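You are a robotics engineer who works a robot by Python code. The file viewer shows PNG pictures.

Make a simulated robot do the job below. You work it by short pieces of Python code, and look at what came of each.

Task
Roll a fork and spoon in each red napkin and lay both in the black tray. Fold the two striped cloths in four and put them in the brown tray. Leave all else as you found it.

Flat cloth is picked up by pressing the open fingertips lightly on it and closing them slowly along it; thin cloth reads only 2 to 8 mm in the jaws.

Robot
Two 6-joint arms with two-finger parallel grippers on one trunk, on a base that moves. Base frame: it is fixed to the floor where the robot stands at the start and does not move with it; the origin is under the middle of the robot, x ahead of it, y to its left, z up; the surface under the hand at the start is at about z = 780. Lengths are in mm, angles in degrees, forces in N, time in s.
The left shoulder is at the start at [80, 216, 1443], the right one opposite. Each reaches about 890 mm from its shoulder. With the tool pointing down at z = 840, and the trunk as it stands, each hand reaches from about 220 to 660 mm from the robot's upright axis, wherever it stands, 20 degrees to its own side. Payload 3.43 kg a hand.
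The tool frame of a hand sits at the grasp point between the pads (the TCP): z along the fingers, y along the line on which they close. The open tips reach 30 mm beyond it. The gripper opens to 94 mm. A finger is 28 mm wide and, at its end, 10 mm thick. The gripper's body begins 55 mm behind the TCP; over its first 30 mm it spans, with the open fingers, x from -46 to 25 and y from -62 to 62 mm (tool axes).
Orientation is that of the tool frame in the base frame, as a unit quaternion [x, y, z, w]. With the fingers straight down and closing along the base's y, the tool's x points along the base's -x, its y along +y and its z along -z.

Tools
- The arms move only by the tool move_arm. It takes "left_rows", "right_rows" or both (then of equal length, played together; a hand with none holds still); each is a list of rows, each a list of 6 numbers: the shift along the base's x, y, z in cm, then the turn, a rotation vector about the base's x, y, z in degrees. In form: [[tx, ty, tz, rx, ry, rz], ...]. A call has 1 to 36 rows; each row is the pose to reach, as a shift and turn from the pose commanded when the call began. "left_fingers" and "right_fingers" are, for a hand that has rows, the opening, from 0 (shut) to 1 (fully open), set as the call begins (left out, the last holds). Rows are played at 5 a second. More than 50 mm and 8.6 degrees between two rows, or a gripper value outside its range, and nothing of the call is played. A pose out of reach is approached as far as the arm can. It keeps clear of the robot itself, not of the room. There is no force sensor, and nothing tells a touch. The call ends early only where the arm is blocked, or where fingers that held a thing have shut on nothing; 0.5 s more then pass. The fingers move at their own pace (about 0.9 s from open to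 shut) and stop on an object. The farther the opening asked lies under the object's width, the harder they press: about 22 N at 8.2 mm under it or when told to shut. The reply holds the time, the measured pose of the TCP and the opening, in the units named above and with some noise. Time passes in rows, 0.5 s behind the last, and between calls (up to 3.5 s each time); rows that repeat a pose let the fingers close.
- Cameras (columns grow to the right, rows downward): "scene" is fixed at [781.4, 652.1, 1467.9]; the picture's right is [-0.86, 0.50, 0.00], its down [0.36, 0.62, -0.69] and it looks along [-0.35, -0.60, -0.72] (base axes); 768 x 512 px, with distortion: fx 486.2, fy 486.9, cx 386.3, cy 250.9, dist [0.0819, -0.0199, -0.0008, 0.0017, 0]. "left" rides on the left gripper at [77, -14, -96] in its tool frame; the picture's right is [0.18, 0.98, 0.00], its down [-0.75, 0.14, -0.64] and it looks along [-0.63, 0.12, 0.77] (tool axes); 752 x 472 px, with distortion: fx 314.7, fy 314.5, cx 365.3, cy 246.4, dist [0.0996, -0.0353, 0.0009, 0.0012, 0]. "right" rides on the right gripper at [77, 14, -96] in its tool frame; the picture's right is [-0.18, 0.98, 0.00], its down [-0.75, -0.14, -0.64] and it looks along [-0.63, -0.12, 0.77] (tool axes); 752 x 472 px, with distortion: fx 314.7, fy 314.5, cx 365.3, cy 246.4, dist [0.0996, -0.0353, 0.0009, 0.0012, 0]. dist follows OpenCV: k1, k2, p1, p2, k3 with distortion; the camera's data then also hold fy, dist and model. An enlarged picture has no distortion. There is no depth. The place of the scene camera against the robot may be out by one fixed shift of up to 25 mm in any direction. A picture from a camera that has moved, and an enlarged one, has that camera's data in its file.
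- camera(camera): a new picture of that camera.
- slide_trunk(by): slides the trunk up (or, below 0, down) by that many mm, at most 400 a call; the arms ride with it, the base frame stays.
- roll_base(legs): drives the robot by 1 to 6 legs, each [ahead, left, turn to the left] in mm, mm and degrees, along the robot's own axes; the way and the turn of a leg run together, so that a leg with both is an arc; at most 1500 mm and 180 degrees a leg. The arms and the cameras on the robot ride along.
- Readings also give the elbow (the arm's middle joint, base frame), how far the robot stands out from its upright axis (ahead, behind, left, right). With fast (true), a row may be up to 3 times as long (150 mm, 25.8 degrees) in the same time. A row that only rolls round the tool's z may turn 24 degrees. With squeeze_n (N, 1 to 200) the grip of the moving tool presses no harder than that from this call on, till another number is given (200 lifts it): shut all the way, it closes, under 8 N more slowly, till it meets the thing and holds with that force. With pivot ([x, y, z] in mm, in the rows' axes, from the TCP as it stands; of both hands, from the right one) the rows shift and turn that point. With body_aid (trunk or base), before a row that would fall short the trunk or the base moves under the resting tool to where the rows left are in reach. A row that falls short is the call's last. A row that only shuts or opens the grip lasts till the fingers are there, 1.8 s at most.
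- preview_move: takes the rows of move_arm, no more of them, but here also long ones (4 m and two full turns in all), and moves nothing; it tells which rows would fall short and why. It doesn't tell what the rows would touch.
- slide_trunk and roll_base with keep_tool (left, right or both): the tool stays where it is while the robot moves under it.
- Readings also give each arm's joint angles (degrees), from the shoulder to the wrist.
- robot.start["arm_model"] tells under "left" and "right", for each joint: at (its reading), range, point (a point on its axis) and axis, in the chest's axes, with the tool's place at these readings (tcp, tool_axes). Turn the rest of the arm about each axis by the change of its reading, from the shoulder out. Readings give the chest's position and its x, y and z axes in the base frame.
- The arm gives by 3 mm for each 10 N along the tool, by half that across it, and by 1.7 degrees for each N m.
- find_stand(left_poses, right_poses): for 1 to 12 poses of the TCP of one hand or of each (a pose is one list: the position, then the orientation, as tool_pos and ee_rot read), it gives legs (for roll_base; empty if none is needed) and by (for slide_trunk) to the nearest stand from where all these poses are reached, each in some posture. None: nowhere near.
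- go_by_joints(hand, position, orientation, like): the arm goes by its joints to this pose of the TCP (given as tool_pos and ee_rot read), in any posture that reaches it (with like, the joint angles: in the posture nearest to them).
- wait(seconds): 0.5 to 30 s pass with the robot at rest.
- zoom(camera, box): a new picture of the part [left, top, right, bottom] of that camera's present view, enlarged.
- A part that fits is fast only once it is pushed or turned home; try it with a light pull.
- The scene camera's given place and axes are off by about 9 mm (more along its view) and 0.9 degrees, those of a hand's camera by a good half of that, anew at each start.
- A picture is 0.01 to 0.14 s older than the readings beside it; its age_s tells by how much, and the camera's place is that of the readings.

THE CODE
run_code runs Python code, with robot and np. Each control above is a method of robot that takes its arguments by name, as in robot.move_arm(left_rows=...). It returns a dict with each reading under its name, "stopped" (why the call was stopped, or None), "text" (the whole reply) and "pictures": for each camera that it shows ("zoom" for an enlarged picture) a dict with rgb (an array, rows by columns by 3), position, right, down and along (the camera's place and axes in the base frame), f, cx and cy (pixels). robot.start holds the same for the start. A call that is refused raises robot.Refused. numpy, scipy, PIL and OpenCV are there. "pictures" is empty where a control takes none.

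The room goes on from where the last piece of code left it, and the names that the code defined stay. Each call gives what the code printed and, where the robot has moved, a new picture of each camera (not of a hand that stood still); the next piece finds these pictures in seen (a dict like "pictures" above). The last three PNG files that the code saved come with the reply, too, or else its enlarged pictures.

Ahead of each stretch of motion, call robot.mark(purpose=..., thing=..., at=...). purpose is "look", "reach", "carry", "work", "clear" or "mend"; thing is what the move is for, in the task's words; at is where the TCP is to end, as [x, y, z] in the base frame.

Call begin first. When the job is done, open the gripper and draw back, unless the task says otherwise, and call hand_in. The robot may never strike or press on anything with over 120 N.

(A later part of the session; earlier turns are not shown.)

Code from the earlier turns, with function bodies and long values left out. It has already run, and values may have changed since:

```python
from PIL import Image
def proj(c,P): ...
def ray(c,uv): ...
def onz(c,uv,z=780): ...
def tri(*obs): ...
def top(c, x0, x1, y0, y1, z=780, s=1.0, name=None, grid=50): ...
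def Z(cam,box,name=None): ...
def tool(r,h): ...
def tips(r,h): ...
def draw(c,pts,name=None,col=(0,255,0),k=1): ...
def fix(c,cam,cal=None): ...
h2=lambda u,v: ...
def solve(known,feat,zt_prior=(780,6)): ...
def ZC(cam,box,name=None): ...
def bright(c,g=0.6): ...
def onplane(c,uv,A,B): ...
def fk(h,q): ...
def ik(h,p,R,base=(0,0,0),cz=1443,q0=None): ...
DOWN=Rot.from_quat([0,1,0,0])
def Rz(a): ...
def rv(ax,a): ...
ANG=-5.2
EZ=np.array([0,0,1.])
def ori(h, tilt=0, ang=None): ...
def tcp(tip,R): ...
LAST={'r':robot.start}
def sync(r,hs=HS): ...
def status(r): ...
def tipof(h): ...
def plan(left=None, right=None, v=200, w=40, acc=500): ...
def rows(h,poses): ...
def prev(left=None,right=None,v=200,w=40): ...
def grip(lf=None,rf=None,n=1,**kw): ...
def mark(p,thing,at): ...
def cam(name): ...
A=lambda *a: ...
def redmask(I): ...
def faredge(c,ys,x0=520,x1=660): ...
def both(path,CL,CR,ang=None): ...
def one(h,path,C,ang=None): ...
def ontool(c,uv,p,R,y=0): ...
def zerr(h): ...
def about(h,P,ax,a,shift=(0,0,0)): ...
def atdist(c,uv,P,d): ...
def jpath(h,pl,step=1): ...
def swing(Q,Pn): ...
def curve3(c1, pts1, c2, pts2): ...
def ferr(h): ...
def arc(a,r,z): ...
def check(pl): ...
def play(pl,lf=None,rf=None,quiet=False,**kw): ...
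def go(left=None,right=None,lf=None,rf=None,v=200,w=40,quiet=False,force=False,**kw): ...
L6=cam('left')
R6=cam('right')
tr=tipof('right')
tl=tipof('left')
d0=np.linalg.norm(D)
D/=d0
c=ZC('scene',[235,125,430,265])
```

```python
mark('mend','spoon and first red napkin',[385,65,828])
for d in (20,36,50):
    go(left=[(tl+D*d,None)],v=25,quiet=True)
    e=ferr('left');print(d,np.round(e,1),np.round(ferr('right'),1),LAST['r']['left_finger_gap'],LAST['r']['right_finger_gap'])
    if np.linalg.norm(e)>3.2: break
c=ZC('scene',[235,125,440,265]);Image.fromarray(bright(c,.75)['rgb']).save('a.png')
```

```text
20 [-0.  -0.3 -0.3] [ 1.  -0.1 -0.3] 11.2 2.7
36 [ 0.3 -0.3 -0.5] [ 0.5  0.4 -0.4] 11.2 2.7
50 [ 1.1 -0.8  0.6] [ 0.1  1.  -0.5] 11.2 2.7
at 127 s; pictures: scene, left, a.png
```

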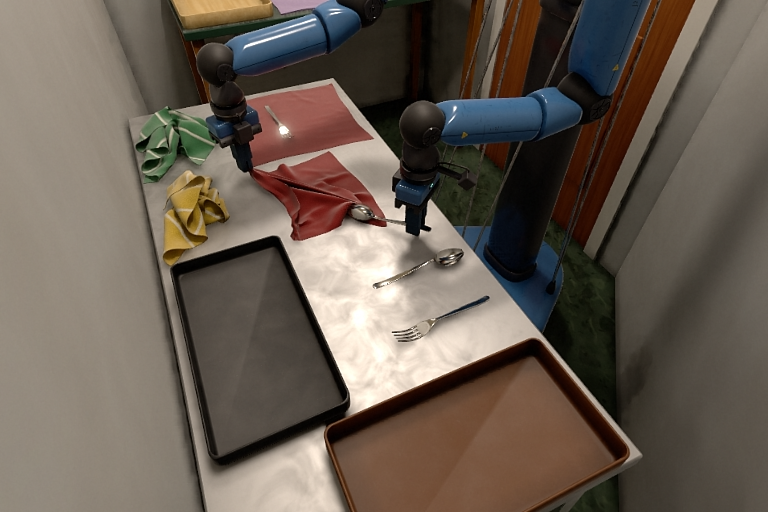

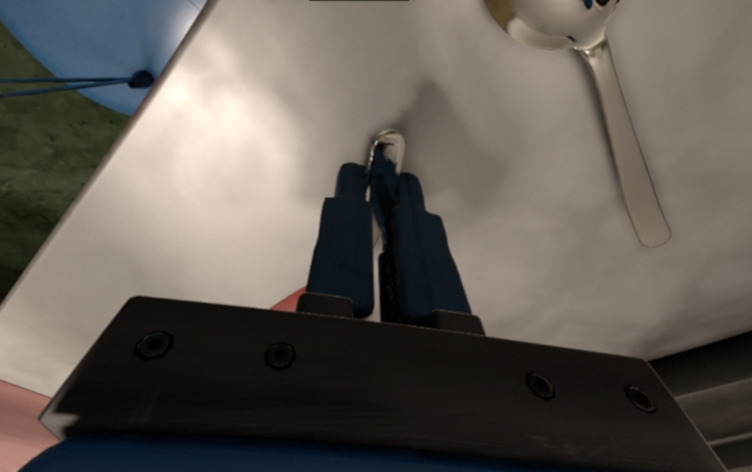

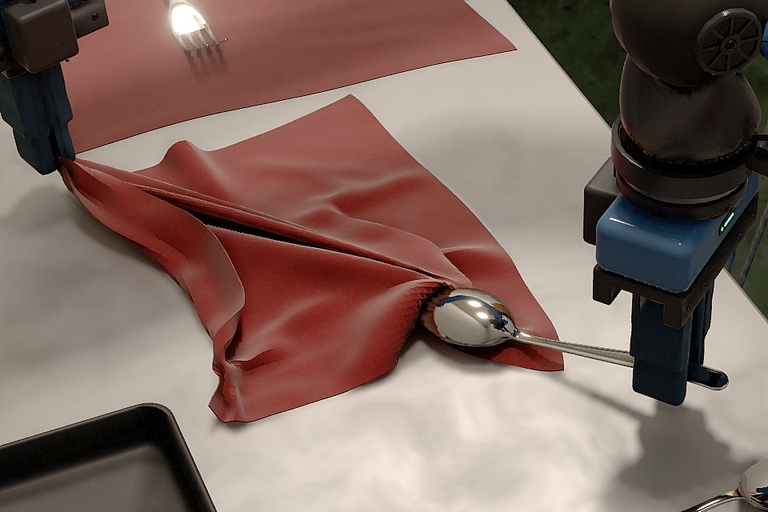

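```python
mark('mend','spoon and first red napkin',[632,-318,832])
prevf=0
for d in (14,26,38):
    go(right=[(tr-D*d,None)],v=25,quiet=True)
    e=ferr('left');f=np.linalg.norm(e);print(d,np.round(e,1),np.round(ferr('right'),1),LAST['r']['left_finger_gap'],LAST['r']['right_finger_gap'])
    if f>3.5 or f<0.8: break
c=ZC('scene',[235,125,440,265]);Image.fromarray(bright(c,.75)['rgb']).save('a.png')
```

```text
14 [ 1.3 -1.4  0.6] [-0.7  2.3 -0.7] 11.2 2.9
26 [ 1.1 -1.4  0.6] [-0.2  1.3 -0.8] 11.2 2.9
38 [ 0.  -0.1 -0.3] [ 1.  -0.3 -0.5] 11.2 2.7
at 131 s; pictures: scene, right, a.png
```

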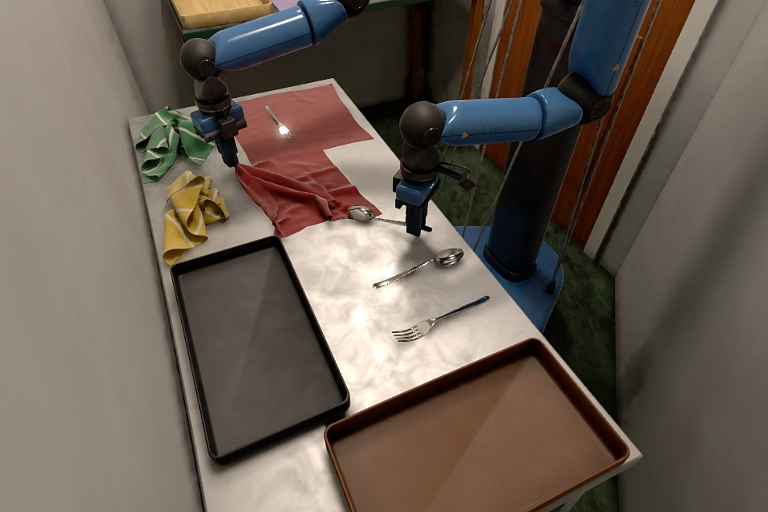

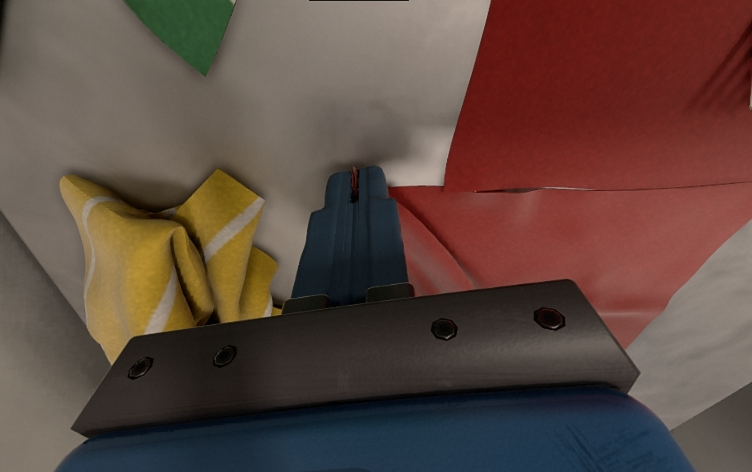

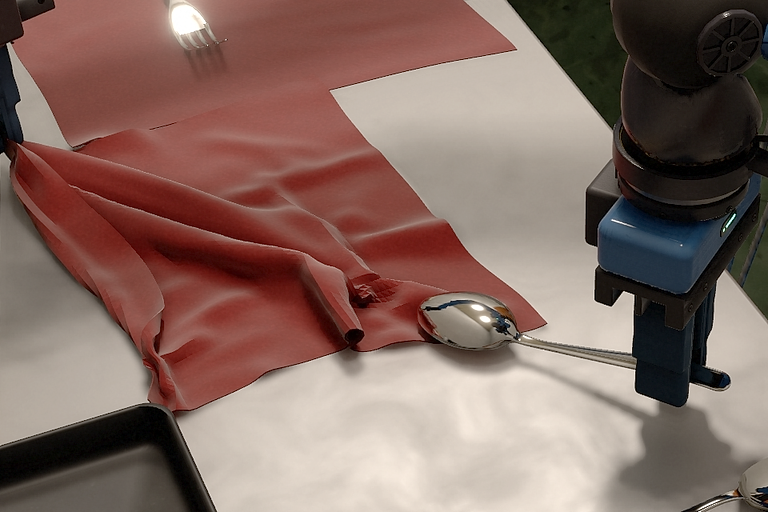

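```python
mark('mend','spoon beside the first red napkin',[383,92,813])
go(left=[(A(383,82,803),ori('left',0,62)),(A(383,92,796),ori('left',0,86)),(A(383,92,783.3),None)],right=[(A(622,-300,806),ori('right',0,5)),(A(607,-275,808),ori('right',0,-5))],v=[120,100,50])
grip(lf=32)
mark('mend','first red napkin',[605,-50,860])
go(left=[(A(385,92,830),None),(A(500,40,855),ori('left',0,35)),(A(600,-35,845),ori('left',0,-5))],lf=44,v=[120,200,180])
c=ZC('scene',[235,125,440,265]);Image.fromarray(bright(c,.75)['rgb']).save('a.png')
L7=cam('left');top(bright(L7,.8),420,680,-160,60,z=786,s=3,grid=10,name='b.png')
```

```text
t=133.6 stop=None base=[4.0, -107.0, -0.2] cz=1379
 left tip=[383.4  92.2 783.4] gap=11.2 err=[0.5 0.2 0.1] 0.1deg q=[ -2  -8   0 106   0 -97  -1]
 right tip=[ 607.3 -275.3  807.3] gap=2.9 err=[ 0.3 -0.4 -0.7] 0.6deg q=[ -5  30   0  60   0 -89 -80]
t=134.4 stop=None base=[4.0, -107.0, -0.2] cz=1379
 left tip=[383.   91.3 783. ] gap=32.2 err=[ 0.1 -0.7 -0.3] 0.1deg q=[ -3  -8   0 106   0 -97  -1]
 right tip=[ 607.4 -275.4  807.4] gap=2.9 err=[ 0.4 -0.5 -0.6] 0.6deg q=[ -5  30   0  60   0 -89 -80]
t=138.0 stop=None base=[4.0, -107.0, -0.2] cz=1379
 left tip=[600.  -35.5 845.2] gap=44.2 err=[ 0.  -0.5  0.2] 0.1deg q=[-15  31   0  64   0 -95 -80]
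 right tip=[ 607.3 -275.4  807.4] gap=2.9 err=[ 0.3 -0.5 -0.6] 0.6deg q=[ -5  30   0  60   0 -89 -80]
at 138 s; pictures: scene, right, left, a.png, b.png
```

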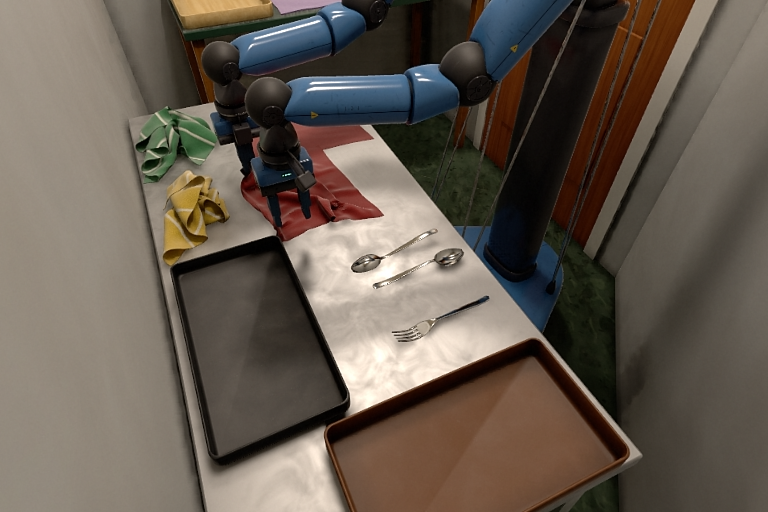

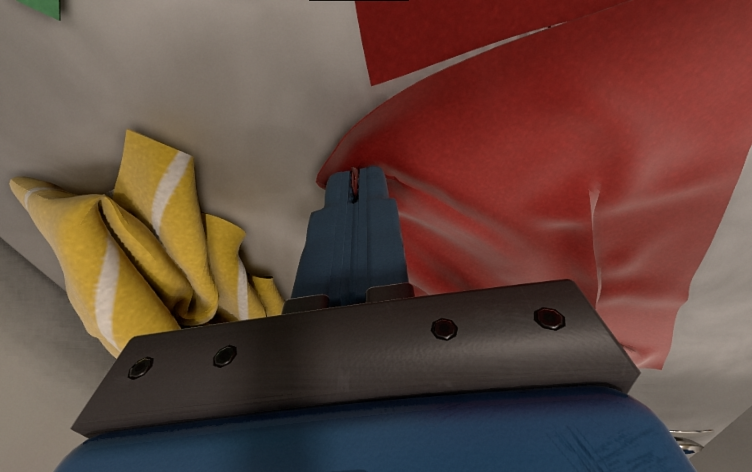

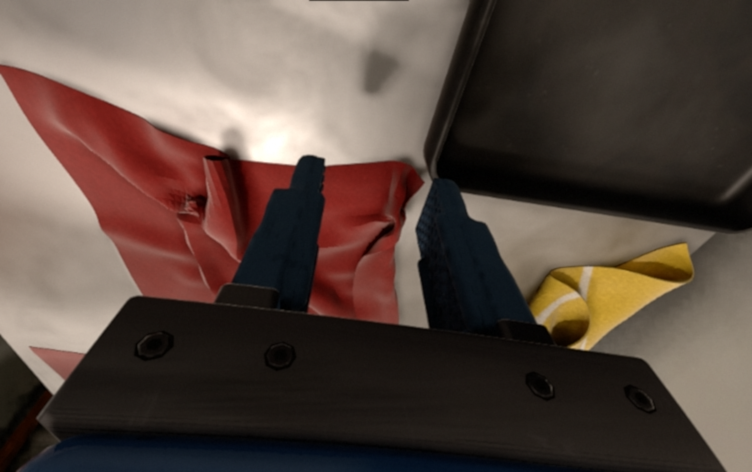

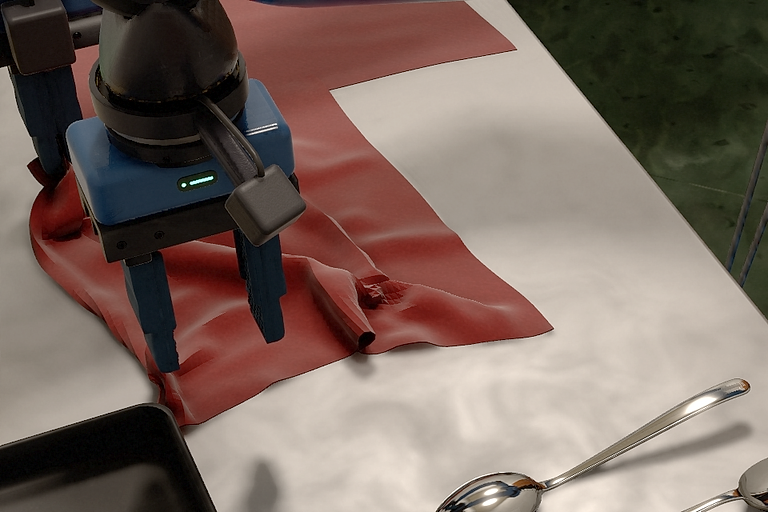

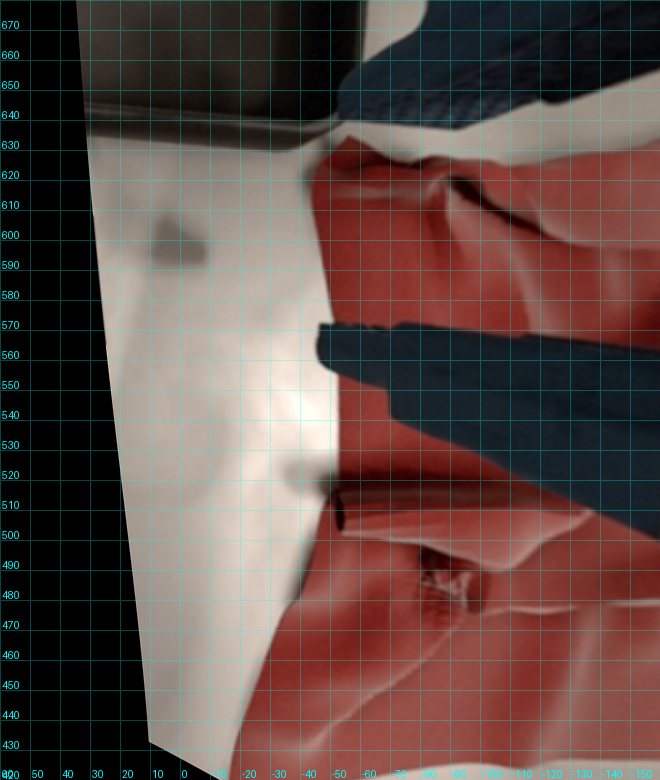

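```python
print(onz(c,[(553,328),(330,91),(500,280),(490,338),(370,140)],782))
R7=cam('right');top(bright(R7,.8),340,660,-380,20,z=782,s=2.4,grid=20,name='a.png')
c2=ZC('scene',[295,135,385,195]);Image.fromarray(bright(c2,.75)['rgb']).save('b.png')
```

```text
[[ 409.3  -20.1  782. ]
 [ 422.1 -294.4  782. ]
 [ 415.6  -71.7  782. ]
 [ 444.5  -30.2  782. ]
 [ 422.5 -232.7  782. ]]
at 138 s; pictures: a.png, b.png
```

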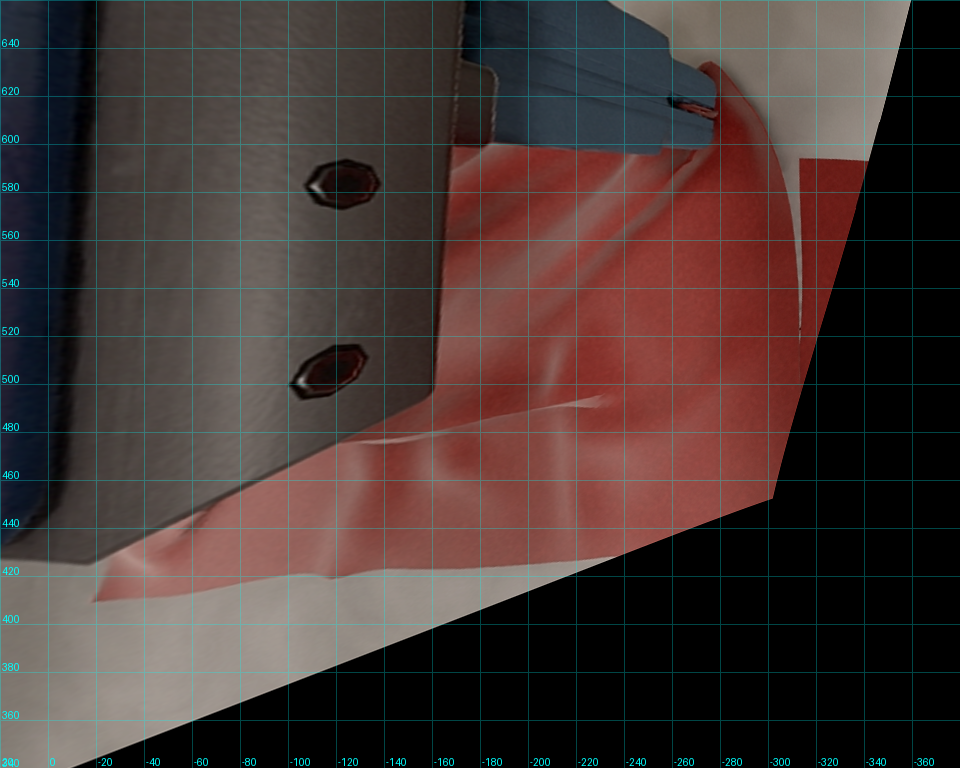

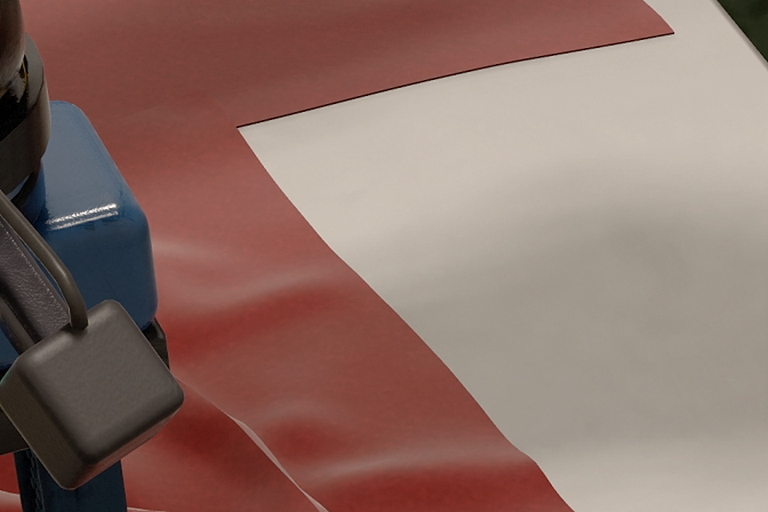

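```python
mark('mend','first red napkin',[612,-275,820])
go(right=[(A(614,-275,790),None)],left=[(A(570,-36,845),None)],v=100)
grip(rf=26)
mark('mend','near corners of the first red napkin',[429,-42,811])
PL=A(429.5,-42,0);PR=A(444.5,-275,0)
go(left=[(A(540,-38,845),None),(PL+[10,0,830],ori('left',0,3)),(PL+[0,0,792],None),(PL+[0,0,780.6],None)],
   right=[(A(608,-275,828),None),(PR+[10,0,830],ori('right',0,3)),(PR+[0,0,792],None),(PR+[0,0,780.6],None)],lf=26,v=[120,200,100,25])
if max(zerr('left'),zerr('right'))<2.5: grip(lf=0,rf=0,squeeze_n=15)
```

```text
t=139.3 stop=None base=[4.0, -107.0, -0.2] cz=1379
 left tip=[569.9 -36.6 845.1] gap=44.2 err=[-0.1 -0.6  0.1] 0.1deg q=[-16  26   0  73   0 -99 -79]
 right tip=[ 614.6 -275.1  789.8] gap=2.9 err=[ 0.6 -0.2 -0.2] 0.6deg q=[ -5  32   0  52   0 -85 -80]
t=140.3 stop=None base=[4.0, -107.0, -0.2] cz=1379
 left tip=[570.4 -36.1 844.8] gap=44.2 err=[ 0.4 -0.1 -0.2] 0.1deg q=[-16  26   0  73   0 -99 -79]
 right tip=[ 614.8 -275.2  789.5] gap=25.6 err=[ 0.9  0.  -0.5] 0.7deg q=[ -6  32   0  52   0 -85 -80]
t=143.1 stop=None base=[4.0, -107.0, -0.2] cz=1379
 left tip=[429.2 -42.4 781.3] gap=26.2 err=[-0.3 -0.5  0.7] 0.4deg q=[-23   4   0  92   0 -96 -64]
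 right tip=[ 445.2 -275.1  781.1] gap=25.8 err=[ 0.8 -0.2  0.5] 0.4deg q=[ -8   2   0  94   0 -96 -86]
t=145.2 stop=None base=[4.0, -107.0, -0.2] cz=1379
 left tip=[429.1 -42.1 781.4] gap=2.2 err=[-0.5 -0.1  0.8] 0.4deg q=[-23   4   0  93   0 -96 -64]
 right tip=[ 445.4 -275.   781. ] gap=1.9 err=[1.  0.  0.4] 0.4deg q=[ -8   2   0  94   0 -96 -86]
at 145 s; pictures: scene, right, left
```

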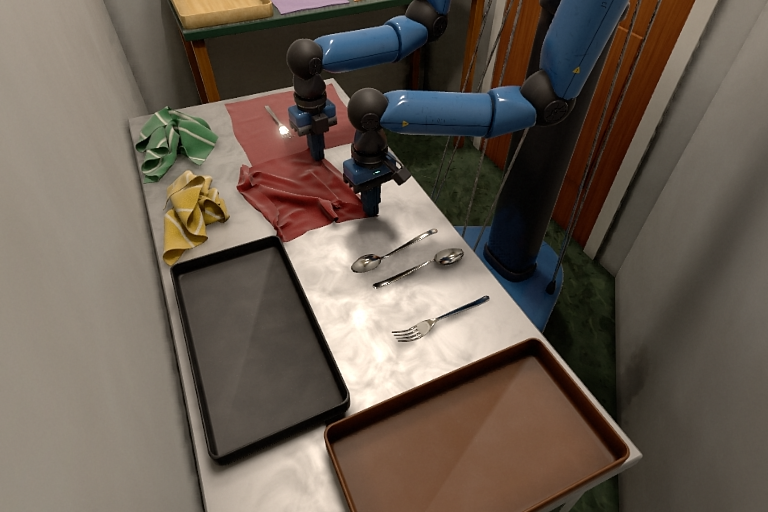

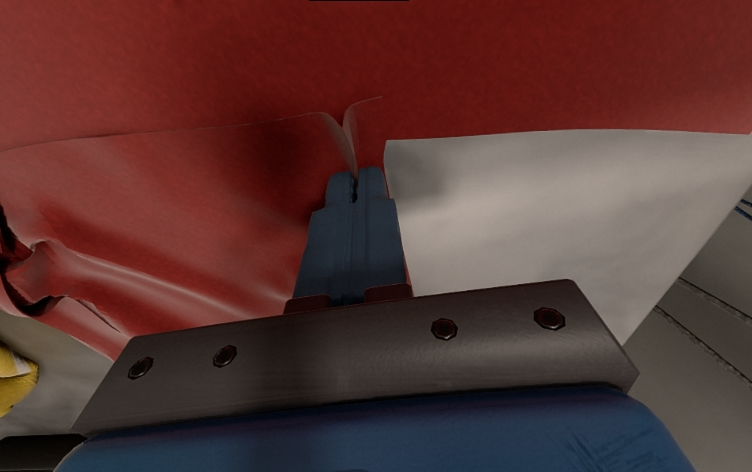

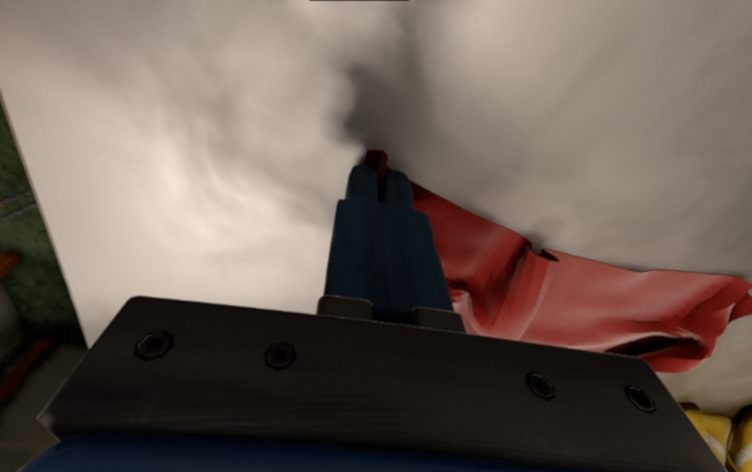

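```python
def pair(path,half,ang=ANG):
    v_=Rz(ang).apply([0,1,0])
    return dict(left=[(A(x,y,z)+half*v_,ori('left',t,ang)) for x,y,z,t in path],right=[(A(x,y,z)-half*v_,ori('right',t,ang)) for x,y,z,t in path])
mark('mend','first red napkin',[590,-8,1110])
P1=pair([(452,-153,835,6)],117,0);P2=pair([(520,-135,970,24),(588,-128,1085,45)],119.5)
go(left=P1['left']+P2['left'],right=P1['right']+P2['right'],v=[120,180,180],squeeze_n=200)
c=ZC('scene',[190,20,470,270]);Image.fromarray(bright(c,.75)['rgb']).save('a.png')
```

```text
t=148.5 stop=None base=[4.0, -107.0, -0.2] cz=1379
 left tip=[ 599.2   -9.4 1086. ] gap=2.1 err=[ 0.4 -0.4  1.1] 0.3deg q=[-16  15   0 124  -8 -94 -83]
 right tip=[ 578.3 -246.1 1086.1] gap=1.8 err=[1.2 0.9 1.1] 0.5deg q=[-16  12   0 128 -15 -97 -77]
at 149 s; pictures: scene, right, left, a.png
```

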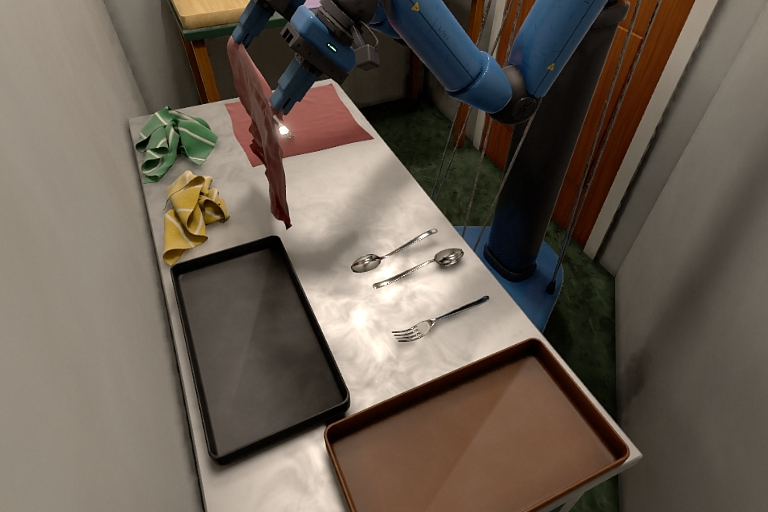

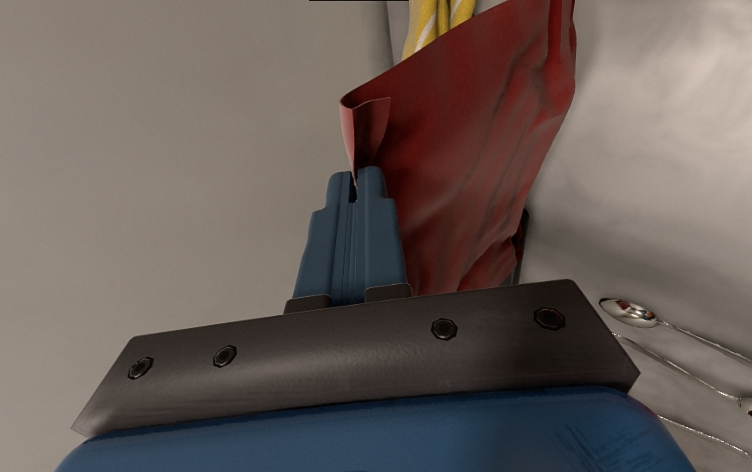

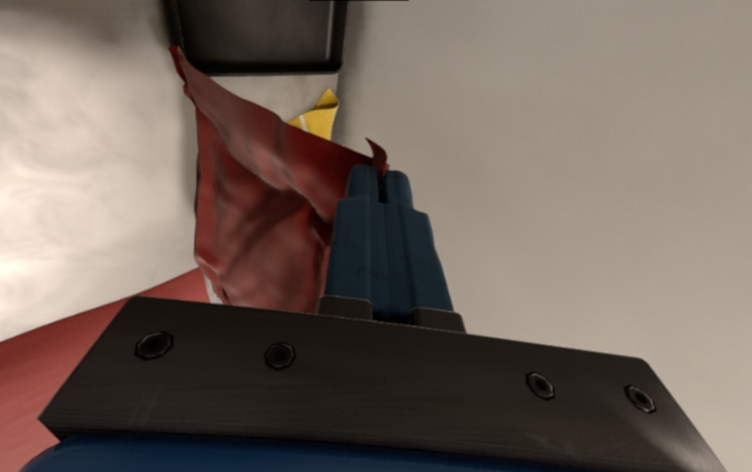

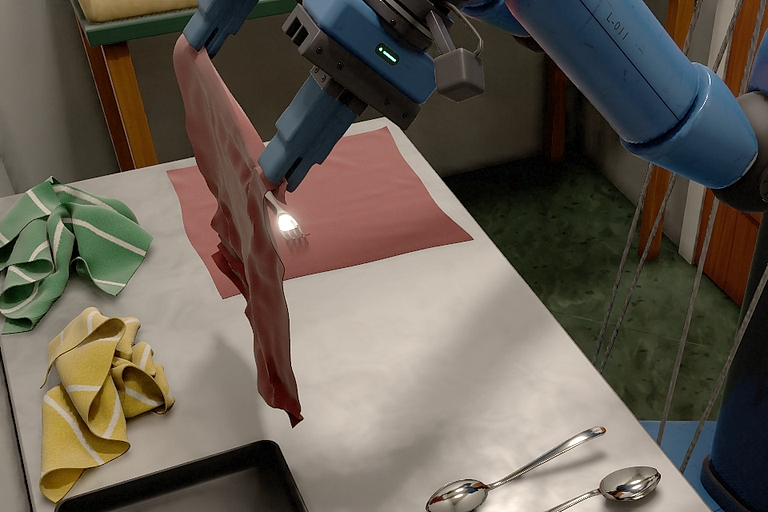

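```python
mark('mend','first red napkin',[338,15,817])
P=pair([(572,-127,1048,42),(500,-120,965,30),(420,-113,875,16),(355,-107,810,6),(328,-104.5,786,4)],119)
go(**P,v=[120,150,150,120,70])
c=ZC('scene',[230,120,460,275]);Image.fromarray(bright(c,.75)['rgb']).save('a.png')
```

```text
t=152.9 stop=None base=[4.0, -107.0, -0.2] cz=1379
 left tip=[338.7  13.5 786.3] gap=2.1 err=[-0.2 -0.4  0.3] 0.3deg q=[-20 -16   0 112  -1 -93 -75]
 right tip=[ 317.5 -222.9  785.4] gap=1.6 err=[ 0.2  0.  -0.6] 0.4deg q=[-25 -18   0 114  -2 -92 -60]
at 153 s; pictures: scene, right, left, a.png
```

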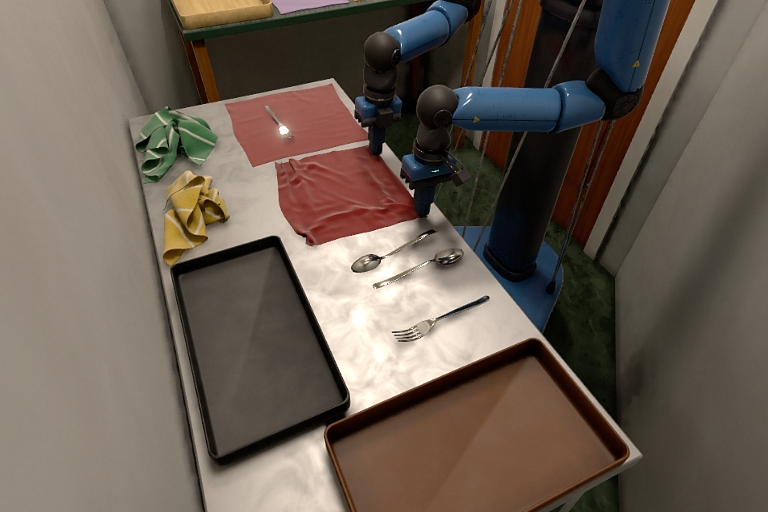

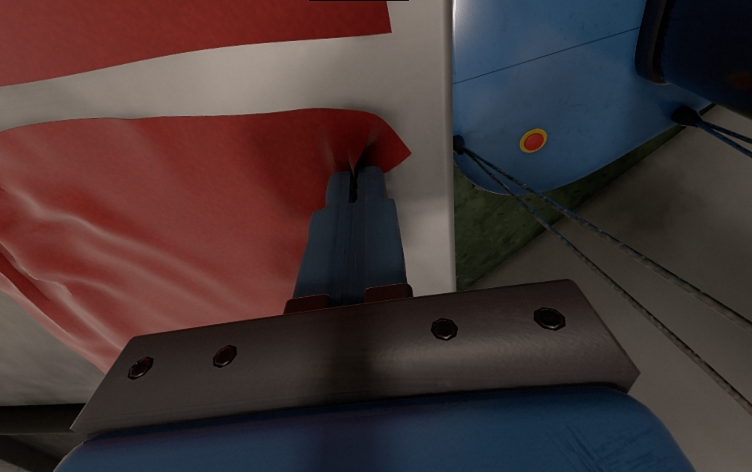

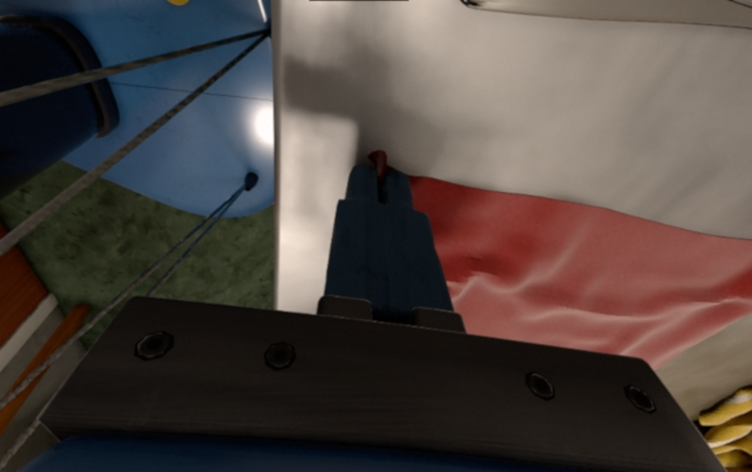

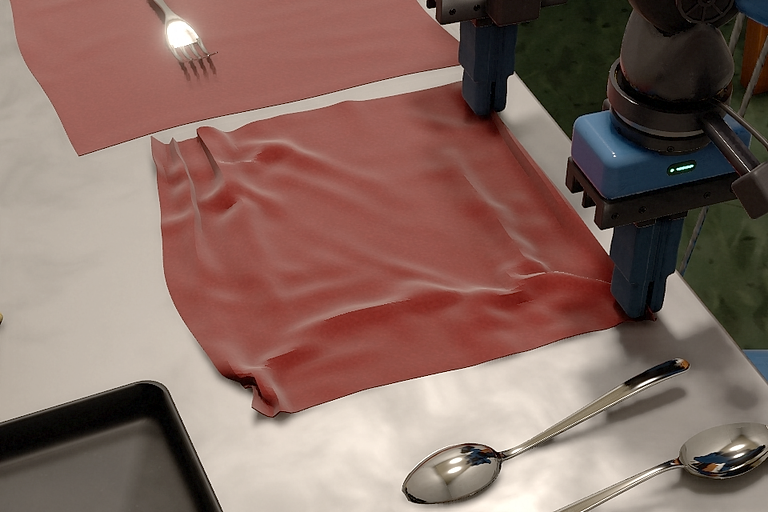

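```python
mark('clear','first red napkin',[345,15,860])
grip(lf=26,rf=26)
mark('reach','fork and spoon for the first red napkin',[449.7,261.3,845])
RF=Rz(-0.4)*DOWN
go(left=[(A(342,18,828),None),(A(385,150,850),ori('left',0,35)),(A(445,255,835),RF),(A(449.7,261.3,815),RF)],
   right=[(A(322,-220,828),None),(A(350,-110,855),ori('right',0,-42)),(A(382,70,845),Rz(-4)*DOWN),(A(383,91,822),None)],v=[120,220,220,80])
c=ZC('scene',[230,120,500,330]);top(bright(c,.8),260,640,-320,300,z=783,s=2,grid=20,name='a.png')
L8=cam('left');R8=cam('right')
a=top(bright(L8,.8),340,560,220,300,z=789,s=3,grid=10);b=top(bright(R8,.8),330,560,50,130,z=795,s=3,grid=10)
I=Image.new('RGB',(500,690));I.paste(a,(0,0));I.paste(b,(250,0));I.save('b.png')
```

```text
t=153.7 stop=None base=[4.0, -107.0, -0.2] cz=1379
 left tip=[338.8  13.7 785.9] gap=26.1 err=[-0.1 -0.3 -0.1] 0.2deg q=[-20 -16   0 112  -1 -93 -75]
 right tip=[ 317.6 -223.1  785.7] gap=25.6 err=[ 0.4  0.  -0.3] 0.5deg q=[-25 -18   0 114  -2 -93 -60]
t=157.9 stop=None base=[4.0, -107.0, -0.2] cz=1379
 left tip=[449.6 261.5 814.8] gap=26.1 err=[ 0.   0.2 -0.2] 0.3deg q=[  23    7    0   94    0 -101  -24]
 right tip=[383.7  91.4 822.1] gap=25.6 err=[0.6 0.3 0.1] 0.5deg q=[-54  27   0  68   0 -94  58]
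at 158 s; pictures: scene, right, left, a.png, b.png
```

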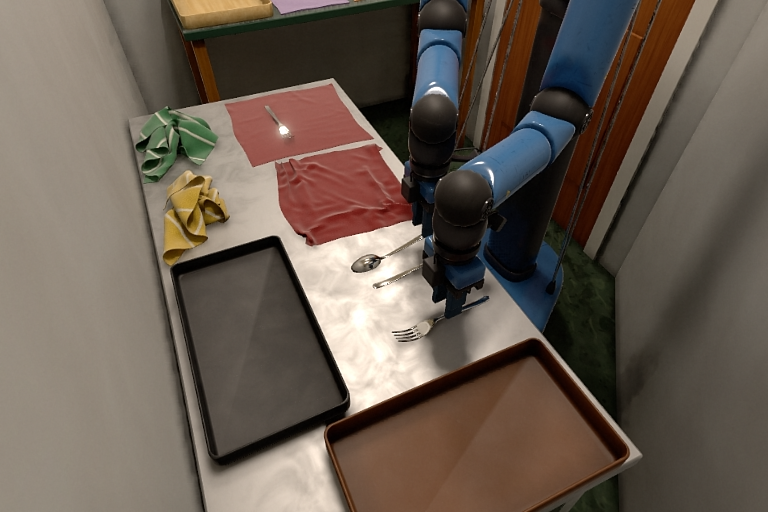

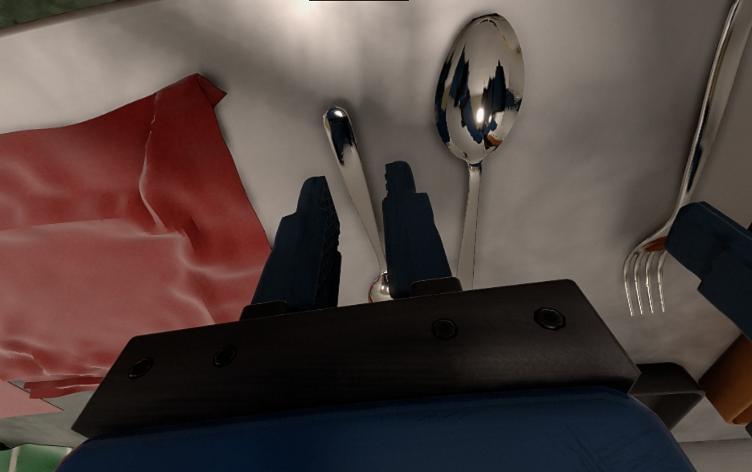

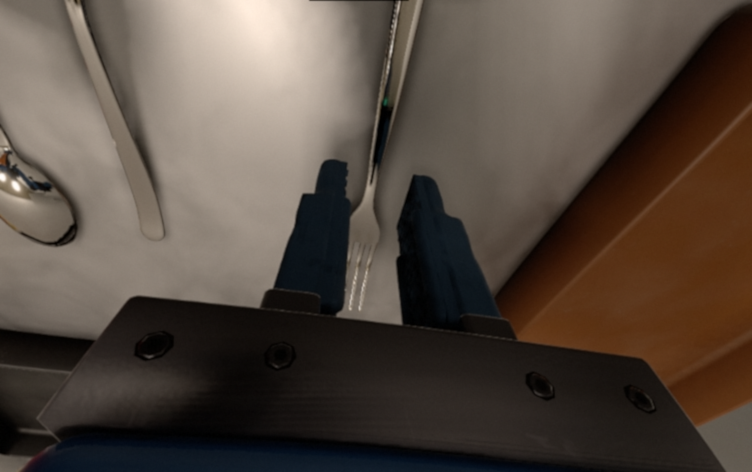

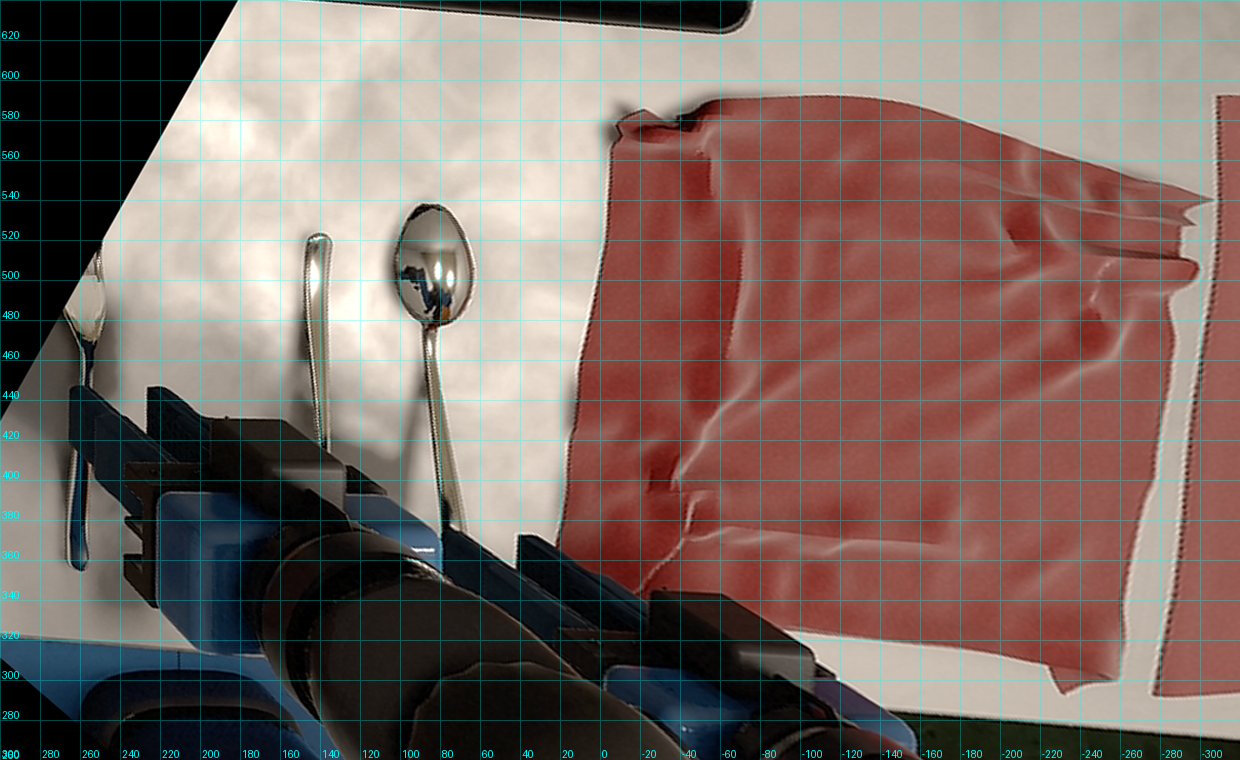

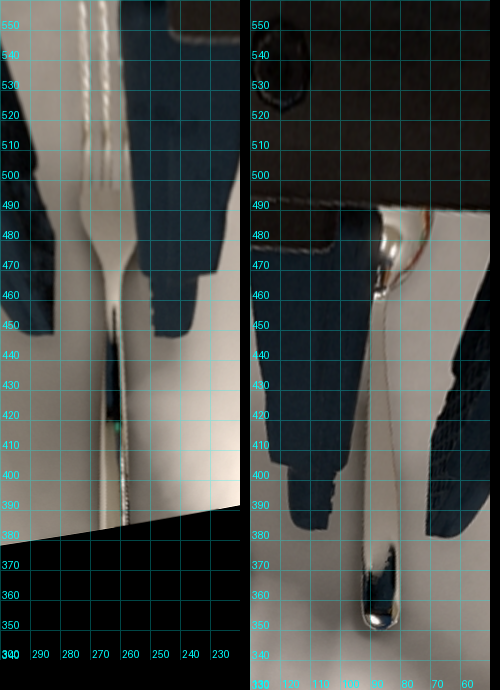

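```python
mark('reach','fork and spoon for the first red napkin',[449.7,261.8,814])
go(left=[(A(449.7,261.8,783.8),RF)],right=[(A(383,86.7,786),Rz(0.5)*DOWN)],v=60)
assert max(zerr('left'),zerr('right'))<0.9
grip(lf=0,rf=0)
ANG_A=-8;uA=Rz(ANG_A).apply([1,0,0]);vA=Rz(ANG_A).apply([0,1,0]);CA=A(495,-143,781)
RL=Rz(90+ANG_A)*DOWN
mark('carry','fork and spoon onto the first red napkin',CA-9*vA+50*EZ)
go(left=[(A(449.7,261,815),RF),(A(465,170,845),Rz(20)*DOWN),(A(490,10,845),Rz(55)*DOWN),(CA+5*vA+45*EZ,RL),(CA-9*vA+18*EZ,RL)],
   right=[(A(383,85,825),None),(A(400,-60,862),Rz(28)*DOWN),(A(420,-260,870),Rz(60)*DOWN),(A(440,-400,875),ori('right',0,ANG_A)),(A(440,-400,875),None)],v=[120,230,230,200,90])
c=ZC('scene',[230,100,460,275]);Image.fromarray(bright(c,.75)['rgb']).save('a.png')
```

```text
t=159.6 stop=None base=[4.0, -107.0, -0.2] cz=1379
 left tip=[449.9 262.1 783.3] gap=26.1 err=[ 0.3  0.3 -0.5] 0.3deg q=[ 23   7   0  89   0 -96 -24]
 right tip=[383.6  86.9 785.7] gap=25.6 err=[ 0.5  0.1 -0.3] 0.2deg q=[-54  27   0  61   0 -87  53]
t=160.5 stop=None base=[4.0, -107.0, -0.2] cz=1379
 left tip=[449.9 261.8 783.4] gap=6.8 err=[ 0.3  0.  -0.4] 0.2deg q=[ 23   7   0  89   0 -96 -23]
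 right tip=[383.8  87.  785.4] gap=11.5 err=[ 0.7  0.2 -0.6] 0.6deg q=[-54  27   0  61   0 -87  53]
t=164.7 stop=None base=[4.0, -107.1, -0.2] cz=1379
 left tip=[ 494.1 -152.1  798.8] gap=6.8 err=[ 0.4 -0.2 -0.2] 0.2deg q=[-32  22   0  71   0 -93 114]
 right tip=[ 440.9 -400.4  874.9] gap=11.5 err=[ 1.1 -0.4 -0.1] 0.3deg q=[  12    4    0  109    0 -113  -94]
at 165 s; pictures: scene, right, left, a.png
```

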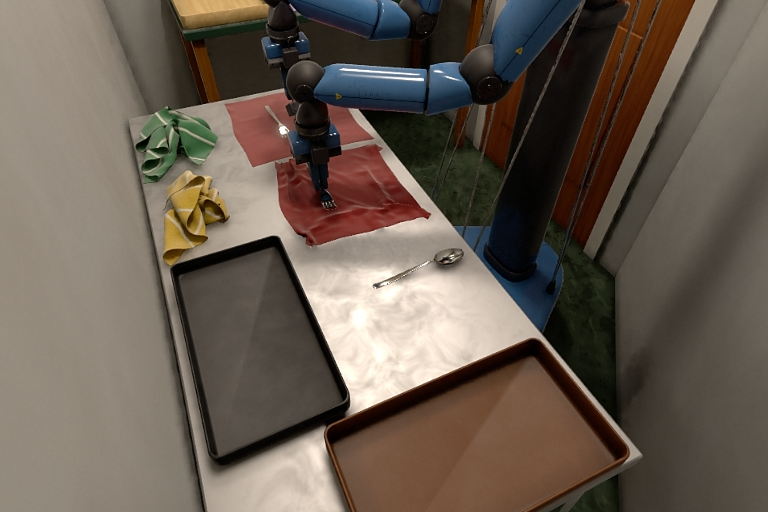

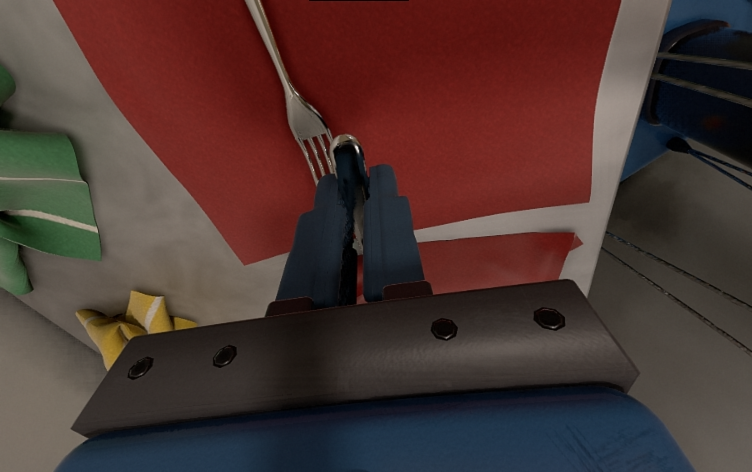

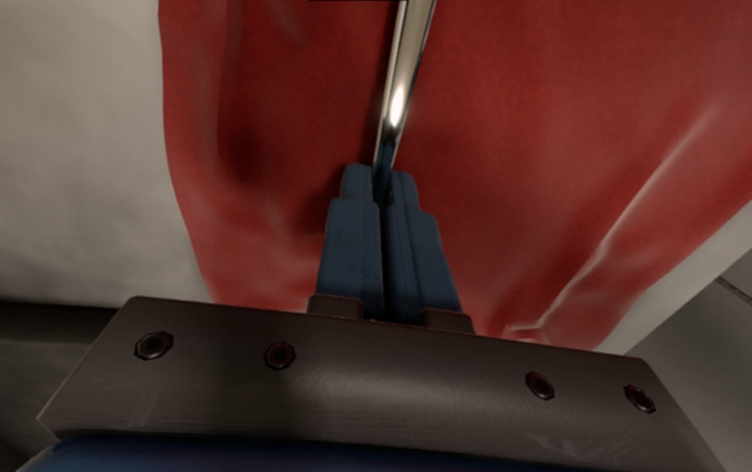

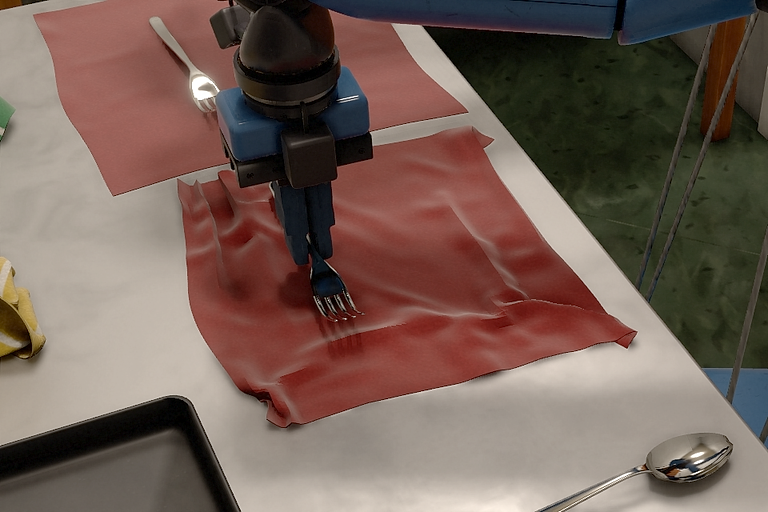

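```python
mark('carry','fork onto the first red napkin',CA-9*vA+34.5*EZ)
go(left=[(CA-9*vA+4.6*EZ,None)],v=40)
grip(lf=26)
mark('carry','spoon onto the first red napkin',CA-53*vA+65*EZ)
go(left=[(CA-9*vA+40*EZ,None),(A(530,-50,850),Rz(30)*DOWN),(A(565,-10,850),Rz(-35)*DOWN),(A(570,-35,835),ori('left',0,-5))],
   right=[(A(442,-395,875),None),(A(460,-320,865),None),(CA-65*vA+58*EZ,None),(CA-53*vA+36*EZ,None)],v=[120,200,200,120],w=41)
c=ZC('scene',[270,140,390,230]);Image.fromarray(bright(c,.75)['rgb']).save('a.png')
L9=cam('left');c3=ZC('left',[20,100,320,300]);Image.fromarray(bright(c3,.75)['rgb']).save('b.png')
```

```text
t=165.7 stop=None base=[4.0, -107.0, -0.2] cz=1379
 left tip=[ 493.7 -151.5  785.1] gap=6.8 err=[ 0.1  0.4 -0.5] 0.3deg q=[-32  22   0  68   0 -90 114]
 right tip=[ 440.9 -400.4  874.9] gap=11.5 err=[ 1.1 -0.4 -0.1] 0.3deg q=[  12    4    0  109    0 -113  -94]
t=166.5 stop=None base=[4.0, -107.0, -0.2] cz=1379
 left tip=[ 493.6 -152.4  785.3] gap=25.6 err=[-0.1 -0.5 -0.3] 0.1deg q=[-32  22   0  68   0 -90 114]
 right tip=[ 440.9 -400.3  874.9] gap=11.5 err=[ 1.1 -0.3 -0.1] 0.3deg q=[  12    4    0  109    0 -113  -94]
t=172.0 stop=None base=[4.0, -107.0, -0.2] cz=1379
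 left tip=[570.3 -35.4 835. ] gap=25.6 err=[ 0.4 -0.4  0. ] 0.3deg q=[-16  26   0  71   0 -97 -79]
 right tip=[ 488.4 -195.8  816.5] gap=11.5 err=[ 0.9 -0.4 -0.5] 0.5deg q=[ -18   12    0   89    0 -100  -65]
at 172 s; pictures: scene, right, left, a.png, b.png
```

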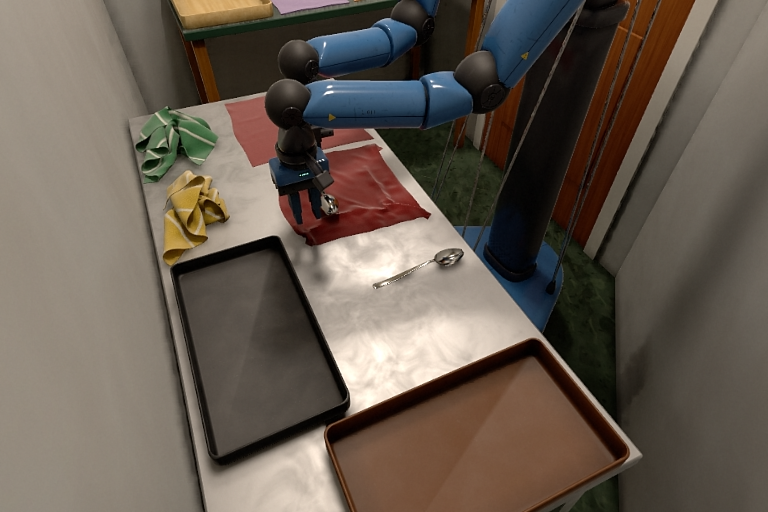

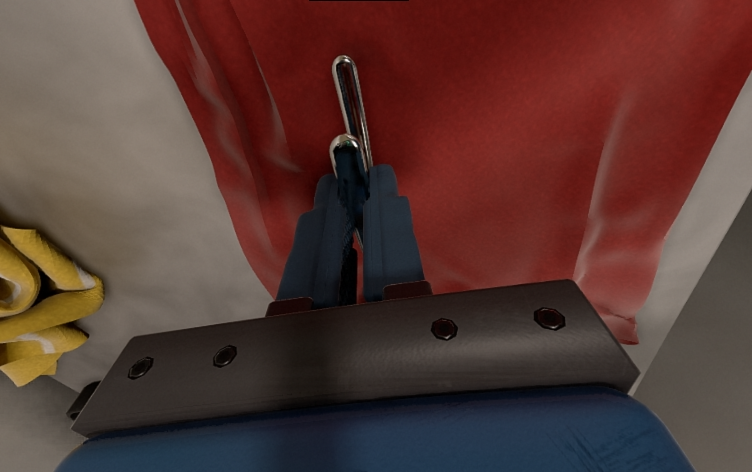

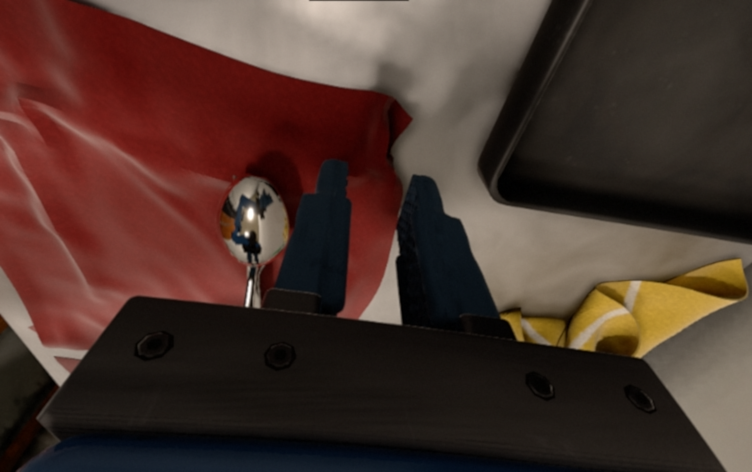

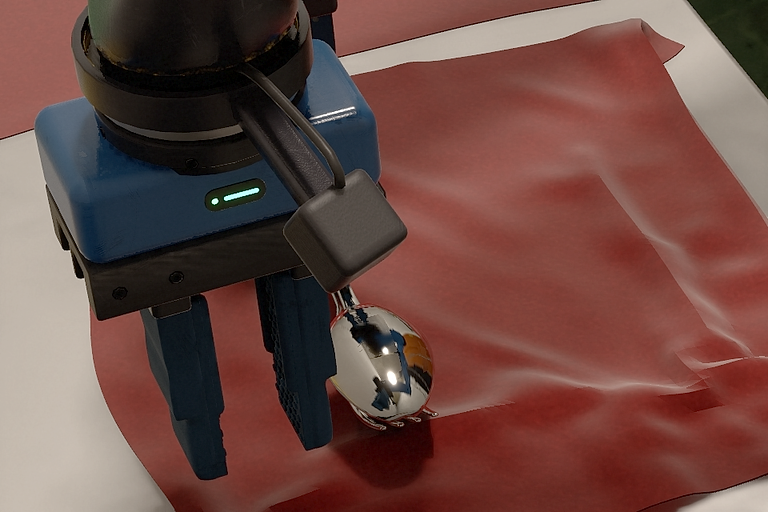

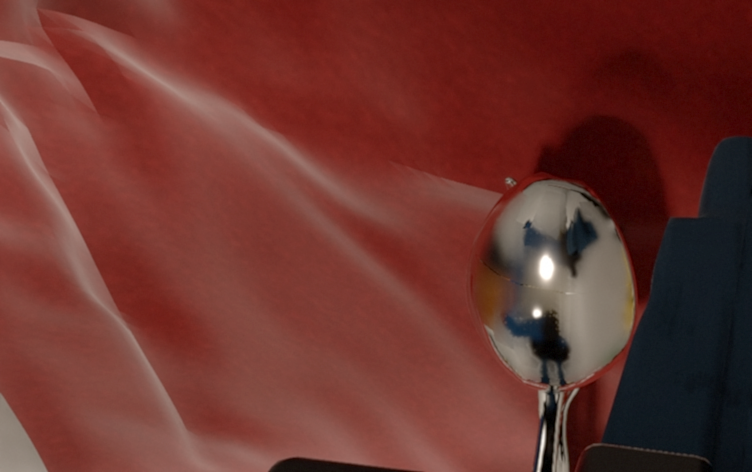

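```python
mark('carry','spoon onto the first red napkin',CA-53*vA+48*EZ)
go(right=[(CA-52*vA+18*EZ,None)],v=30)
grip(rf=26)
mark('reach','far edge of the first red napkin',[545,-235,850])
go(right=[(CA-52*vA+52*EZ,None),(A(535,-225,835),ori('right',0,-10)),(A(542,-232,822),ori('right',0,-12))],v=[100,160,80])
c=ZC('scene',[260,130,440,250]);Image.fromarray(bright(c,.75)['rgb']).save('a.png')
L9=cam('left');R9=cam('right')
a=top(bright(L9,.8),440,620,-160,40,z=783,s=3.2,grid=10);b=top(bright(R9,.8),440,620,-320,-120,z=783,s=3.2,grid=10)
I=Image.new('RGB',(1290,580));I.paste(a,(0,0));I.paste(b,(650,0));I.save('b.png')
```

```text
t=173.7 stop=None base=[4.0, -107.0, -0.2] cz=1379
 left tip=[570.1 -35.3 834.8] gap=25.6 err=[ 0.2 -0.3 -0.2] 0.4deg q=[-16  26   0  71   0 -97 -79]
 right tip=[ 488.4 -194.4  798.8] gap=11.5 err=[ 0.7 -0.2 -0.2] 0.7deg q=[-18  12   0  86   0 -97 -65]
t=174.7 stop=None base=[4.0, -107.0, -0.2] cz=1379
 left tip=[570.1 -35.3 834.8] gap=25.6 err=[ 0.2 -0.3 -0.2] 0.4deg q=[-16  26   0  71   0 -97 -79]
 right tip=[ 488.6 -194.5  798.4] gap=26.6 err=[ 1.  -0.  -0.6] 0.6deg q=[-18  12   0  85   0 -97 -65]
t=176.7 stop=None base=[3.9, -107.0, -0.2] cz=1379
 left tip=[570.1 -35.3 834.8] gap=25.6 err=[ 0.2 -0.3 -0.2] 0.4deg q=[-16  26   0  71   0 -97 -79]
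 right tip=[ 543.  -232.1  821.5] gap=26.6 err=[ 1.2 -0.1 -0.5] 0.4deg q=[-11  19   0  79   0 -98 -67]
at 177 s; pictures: scene, right, a.png, b.png
```

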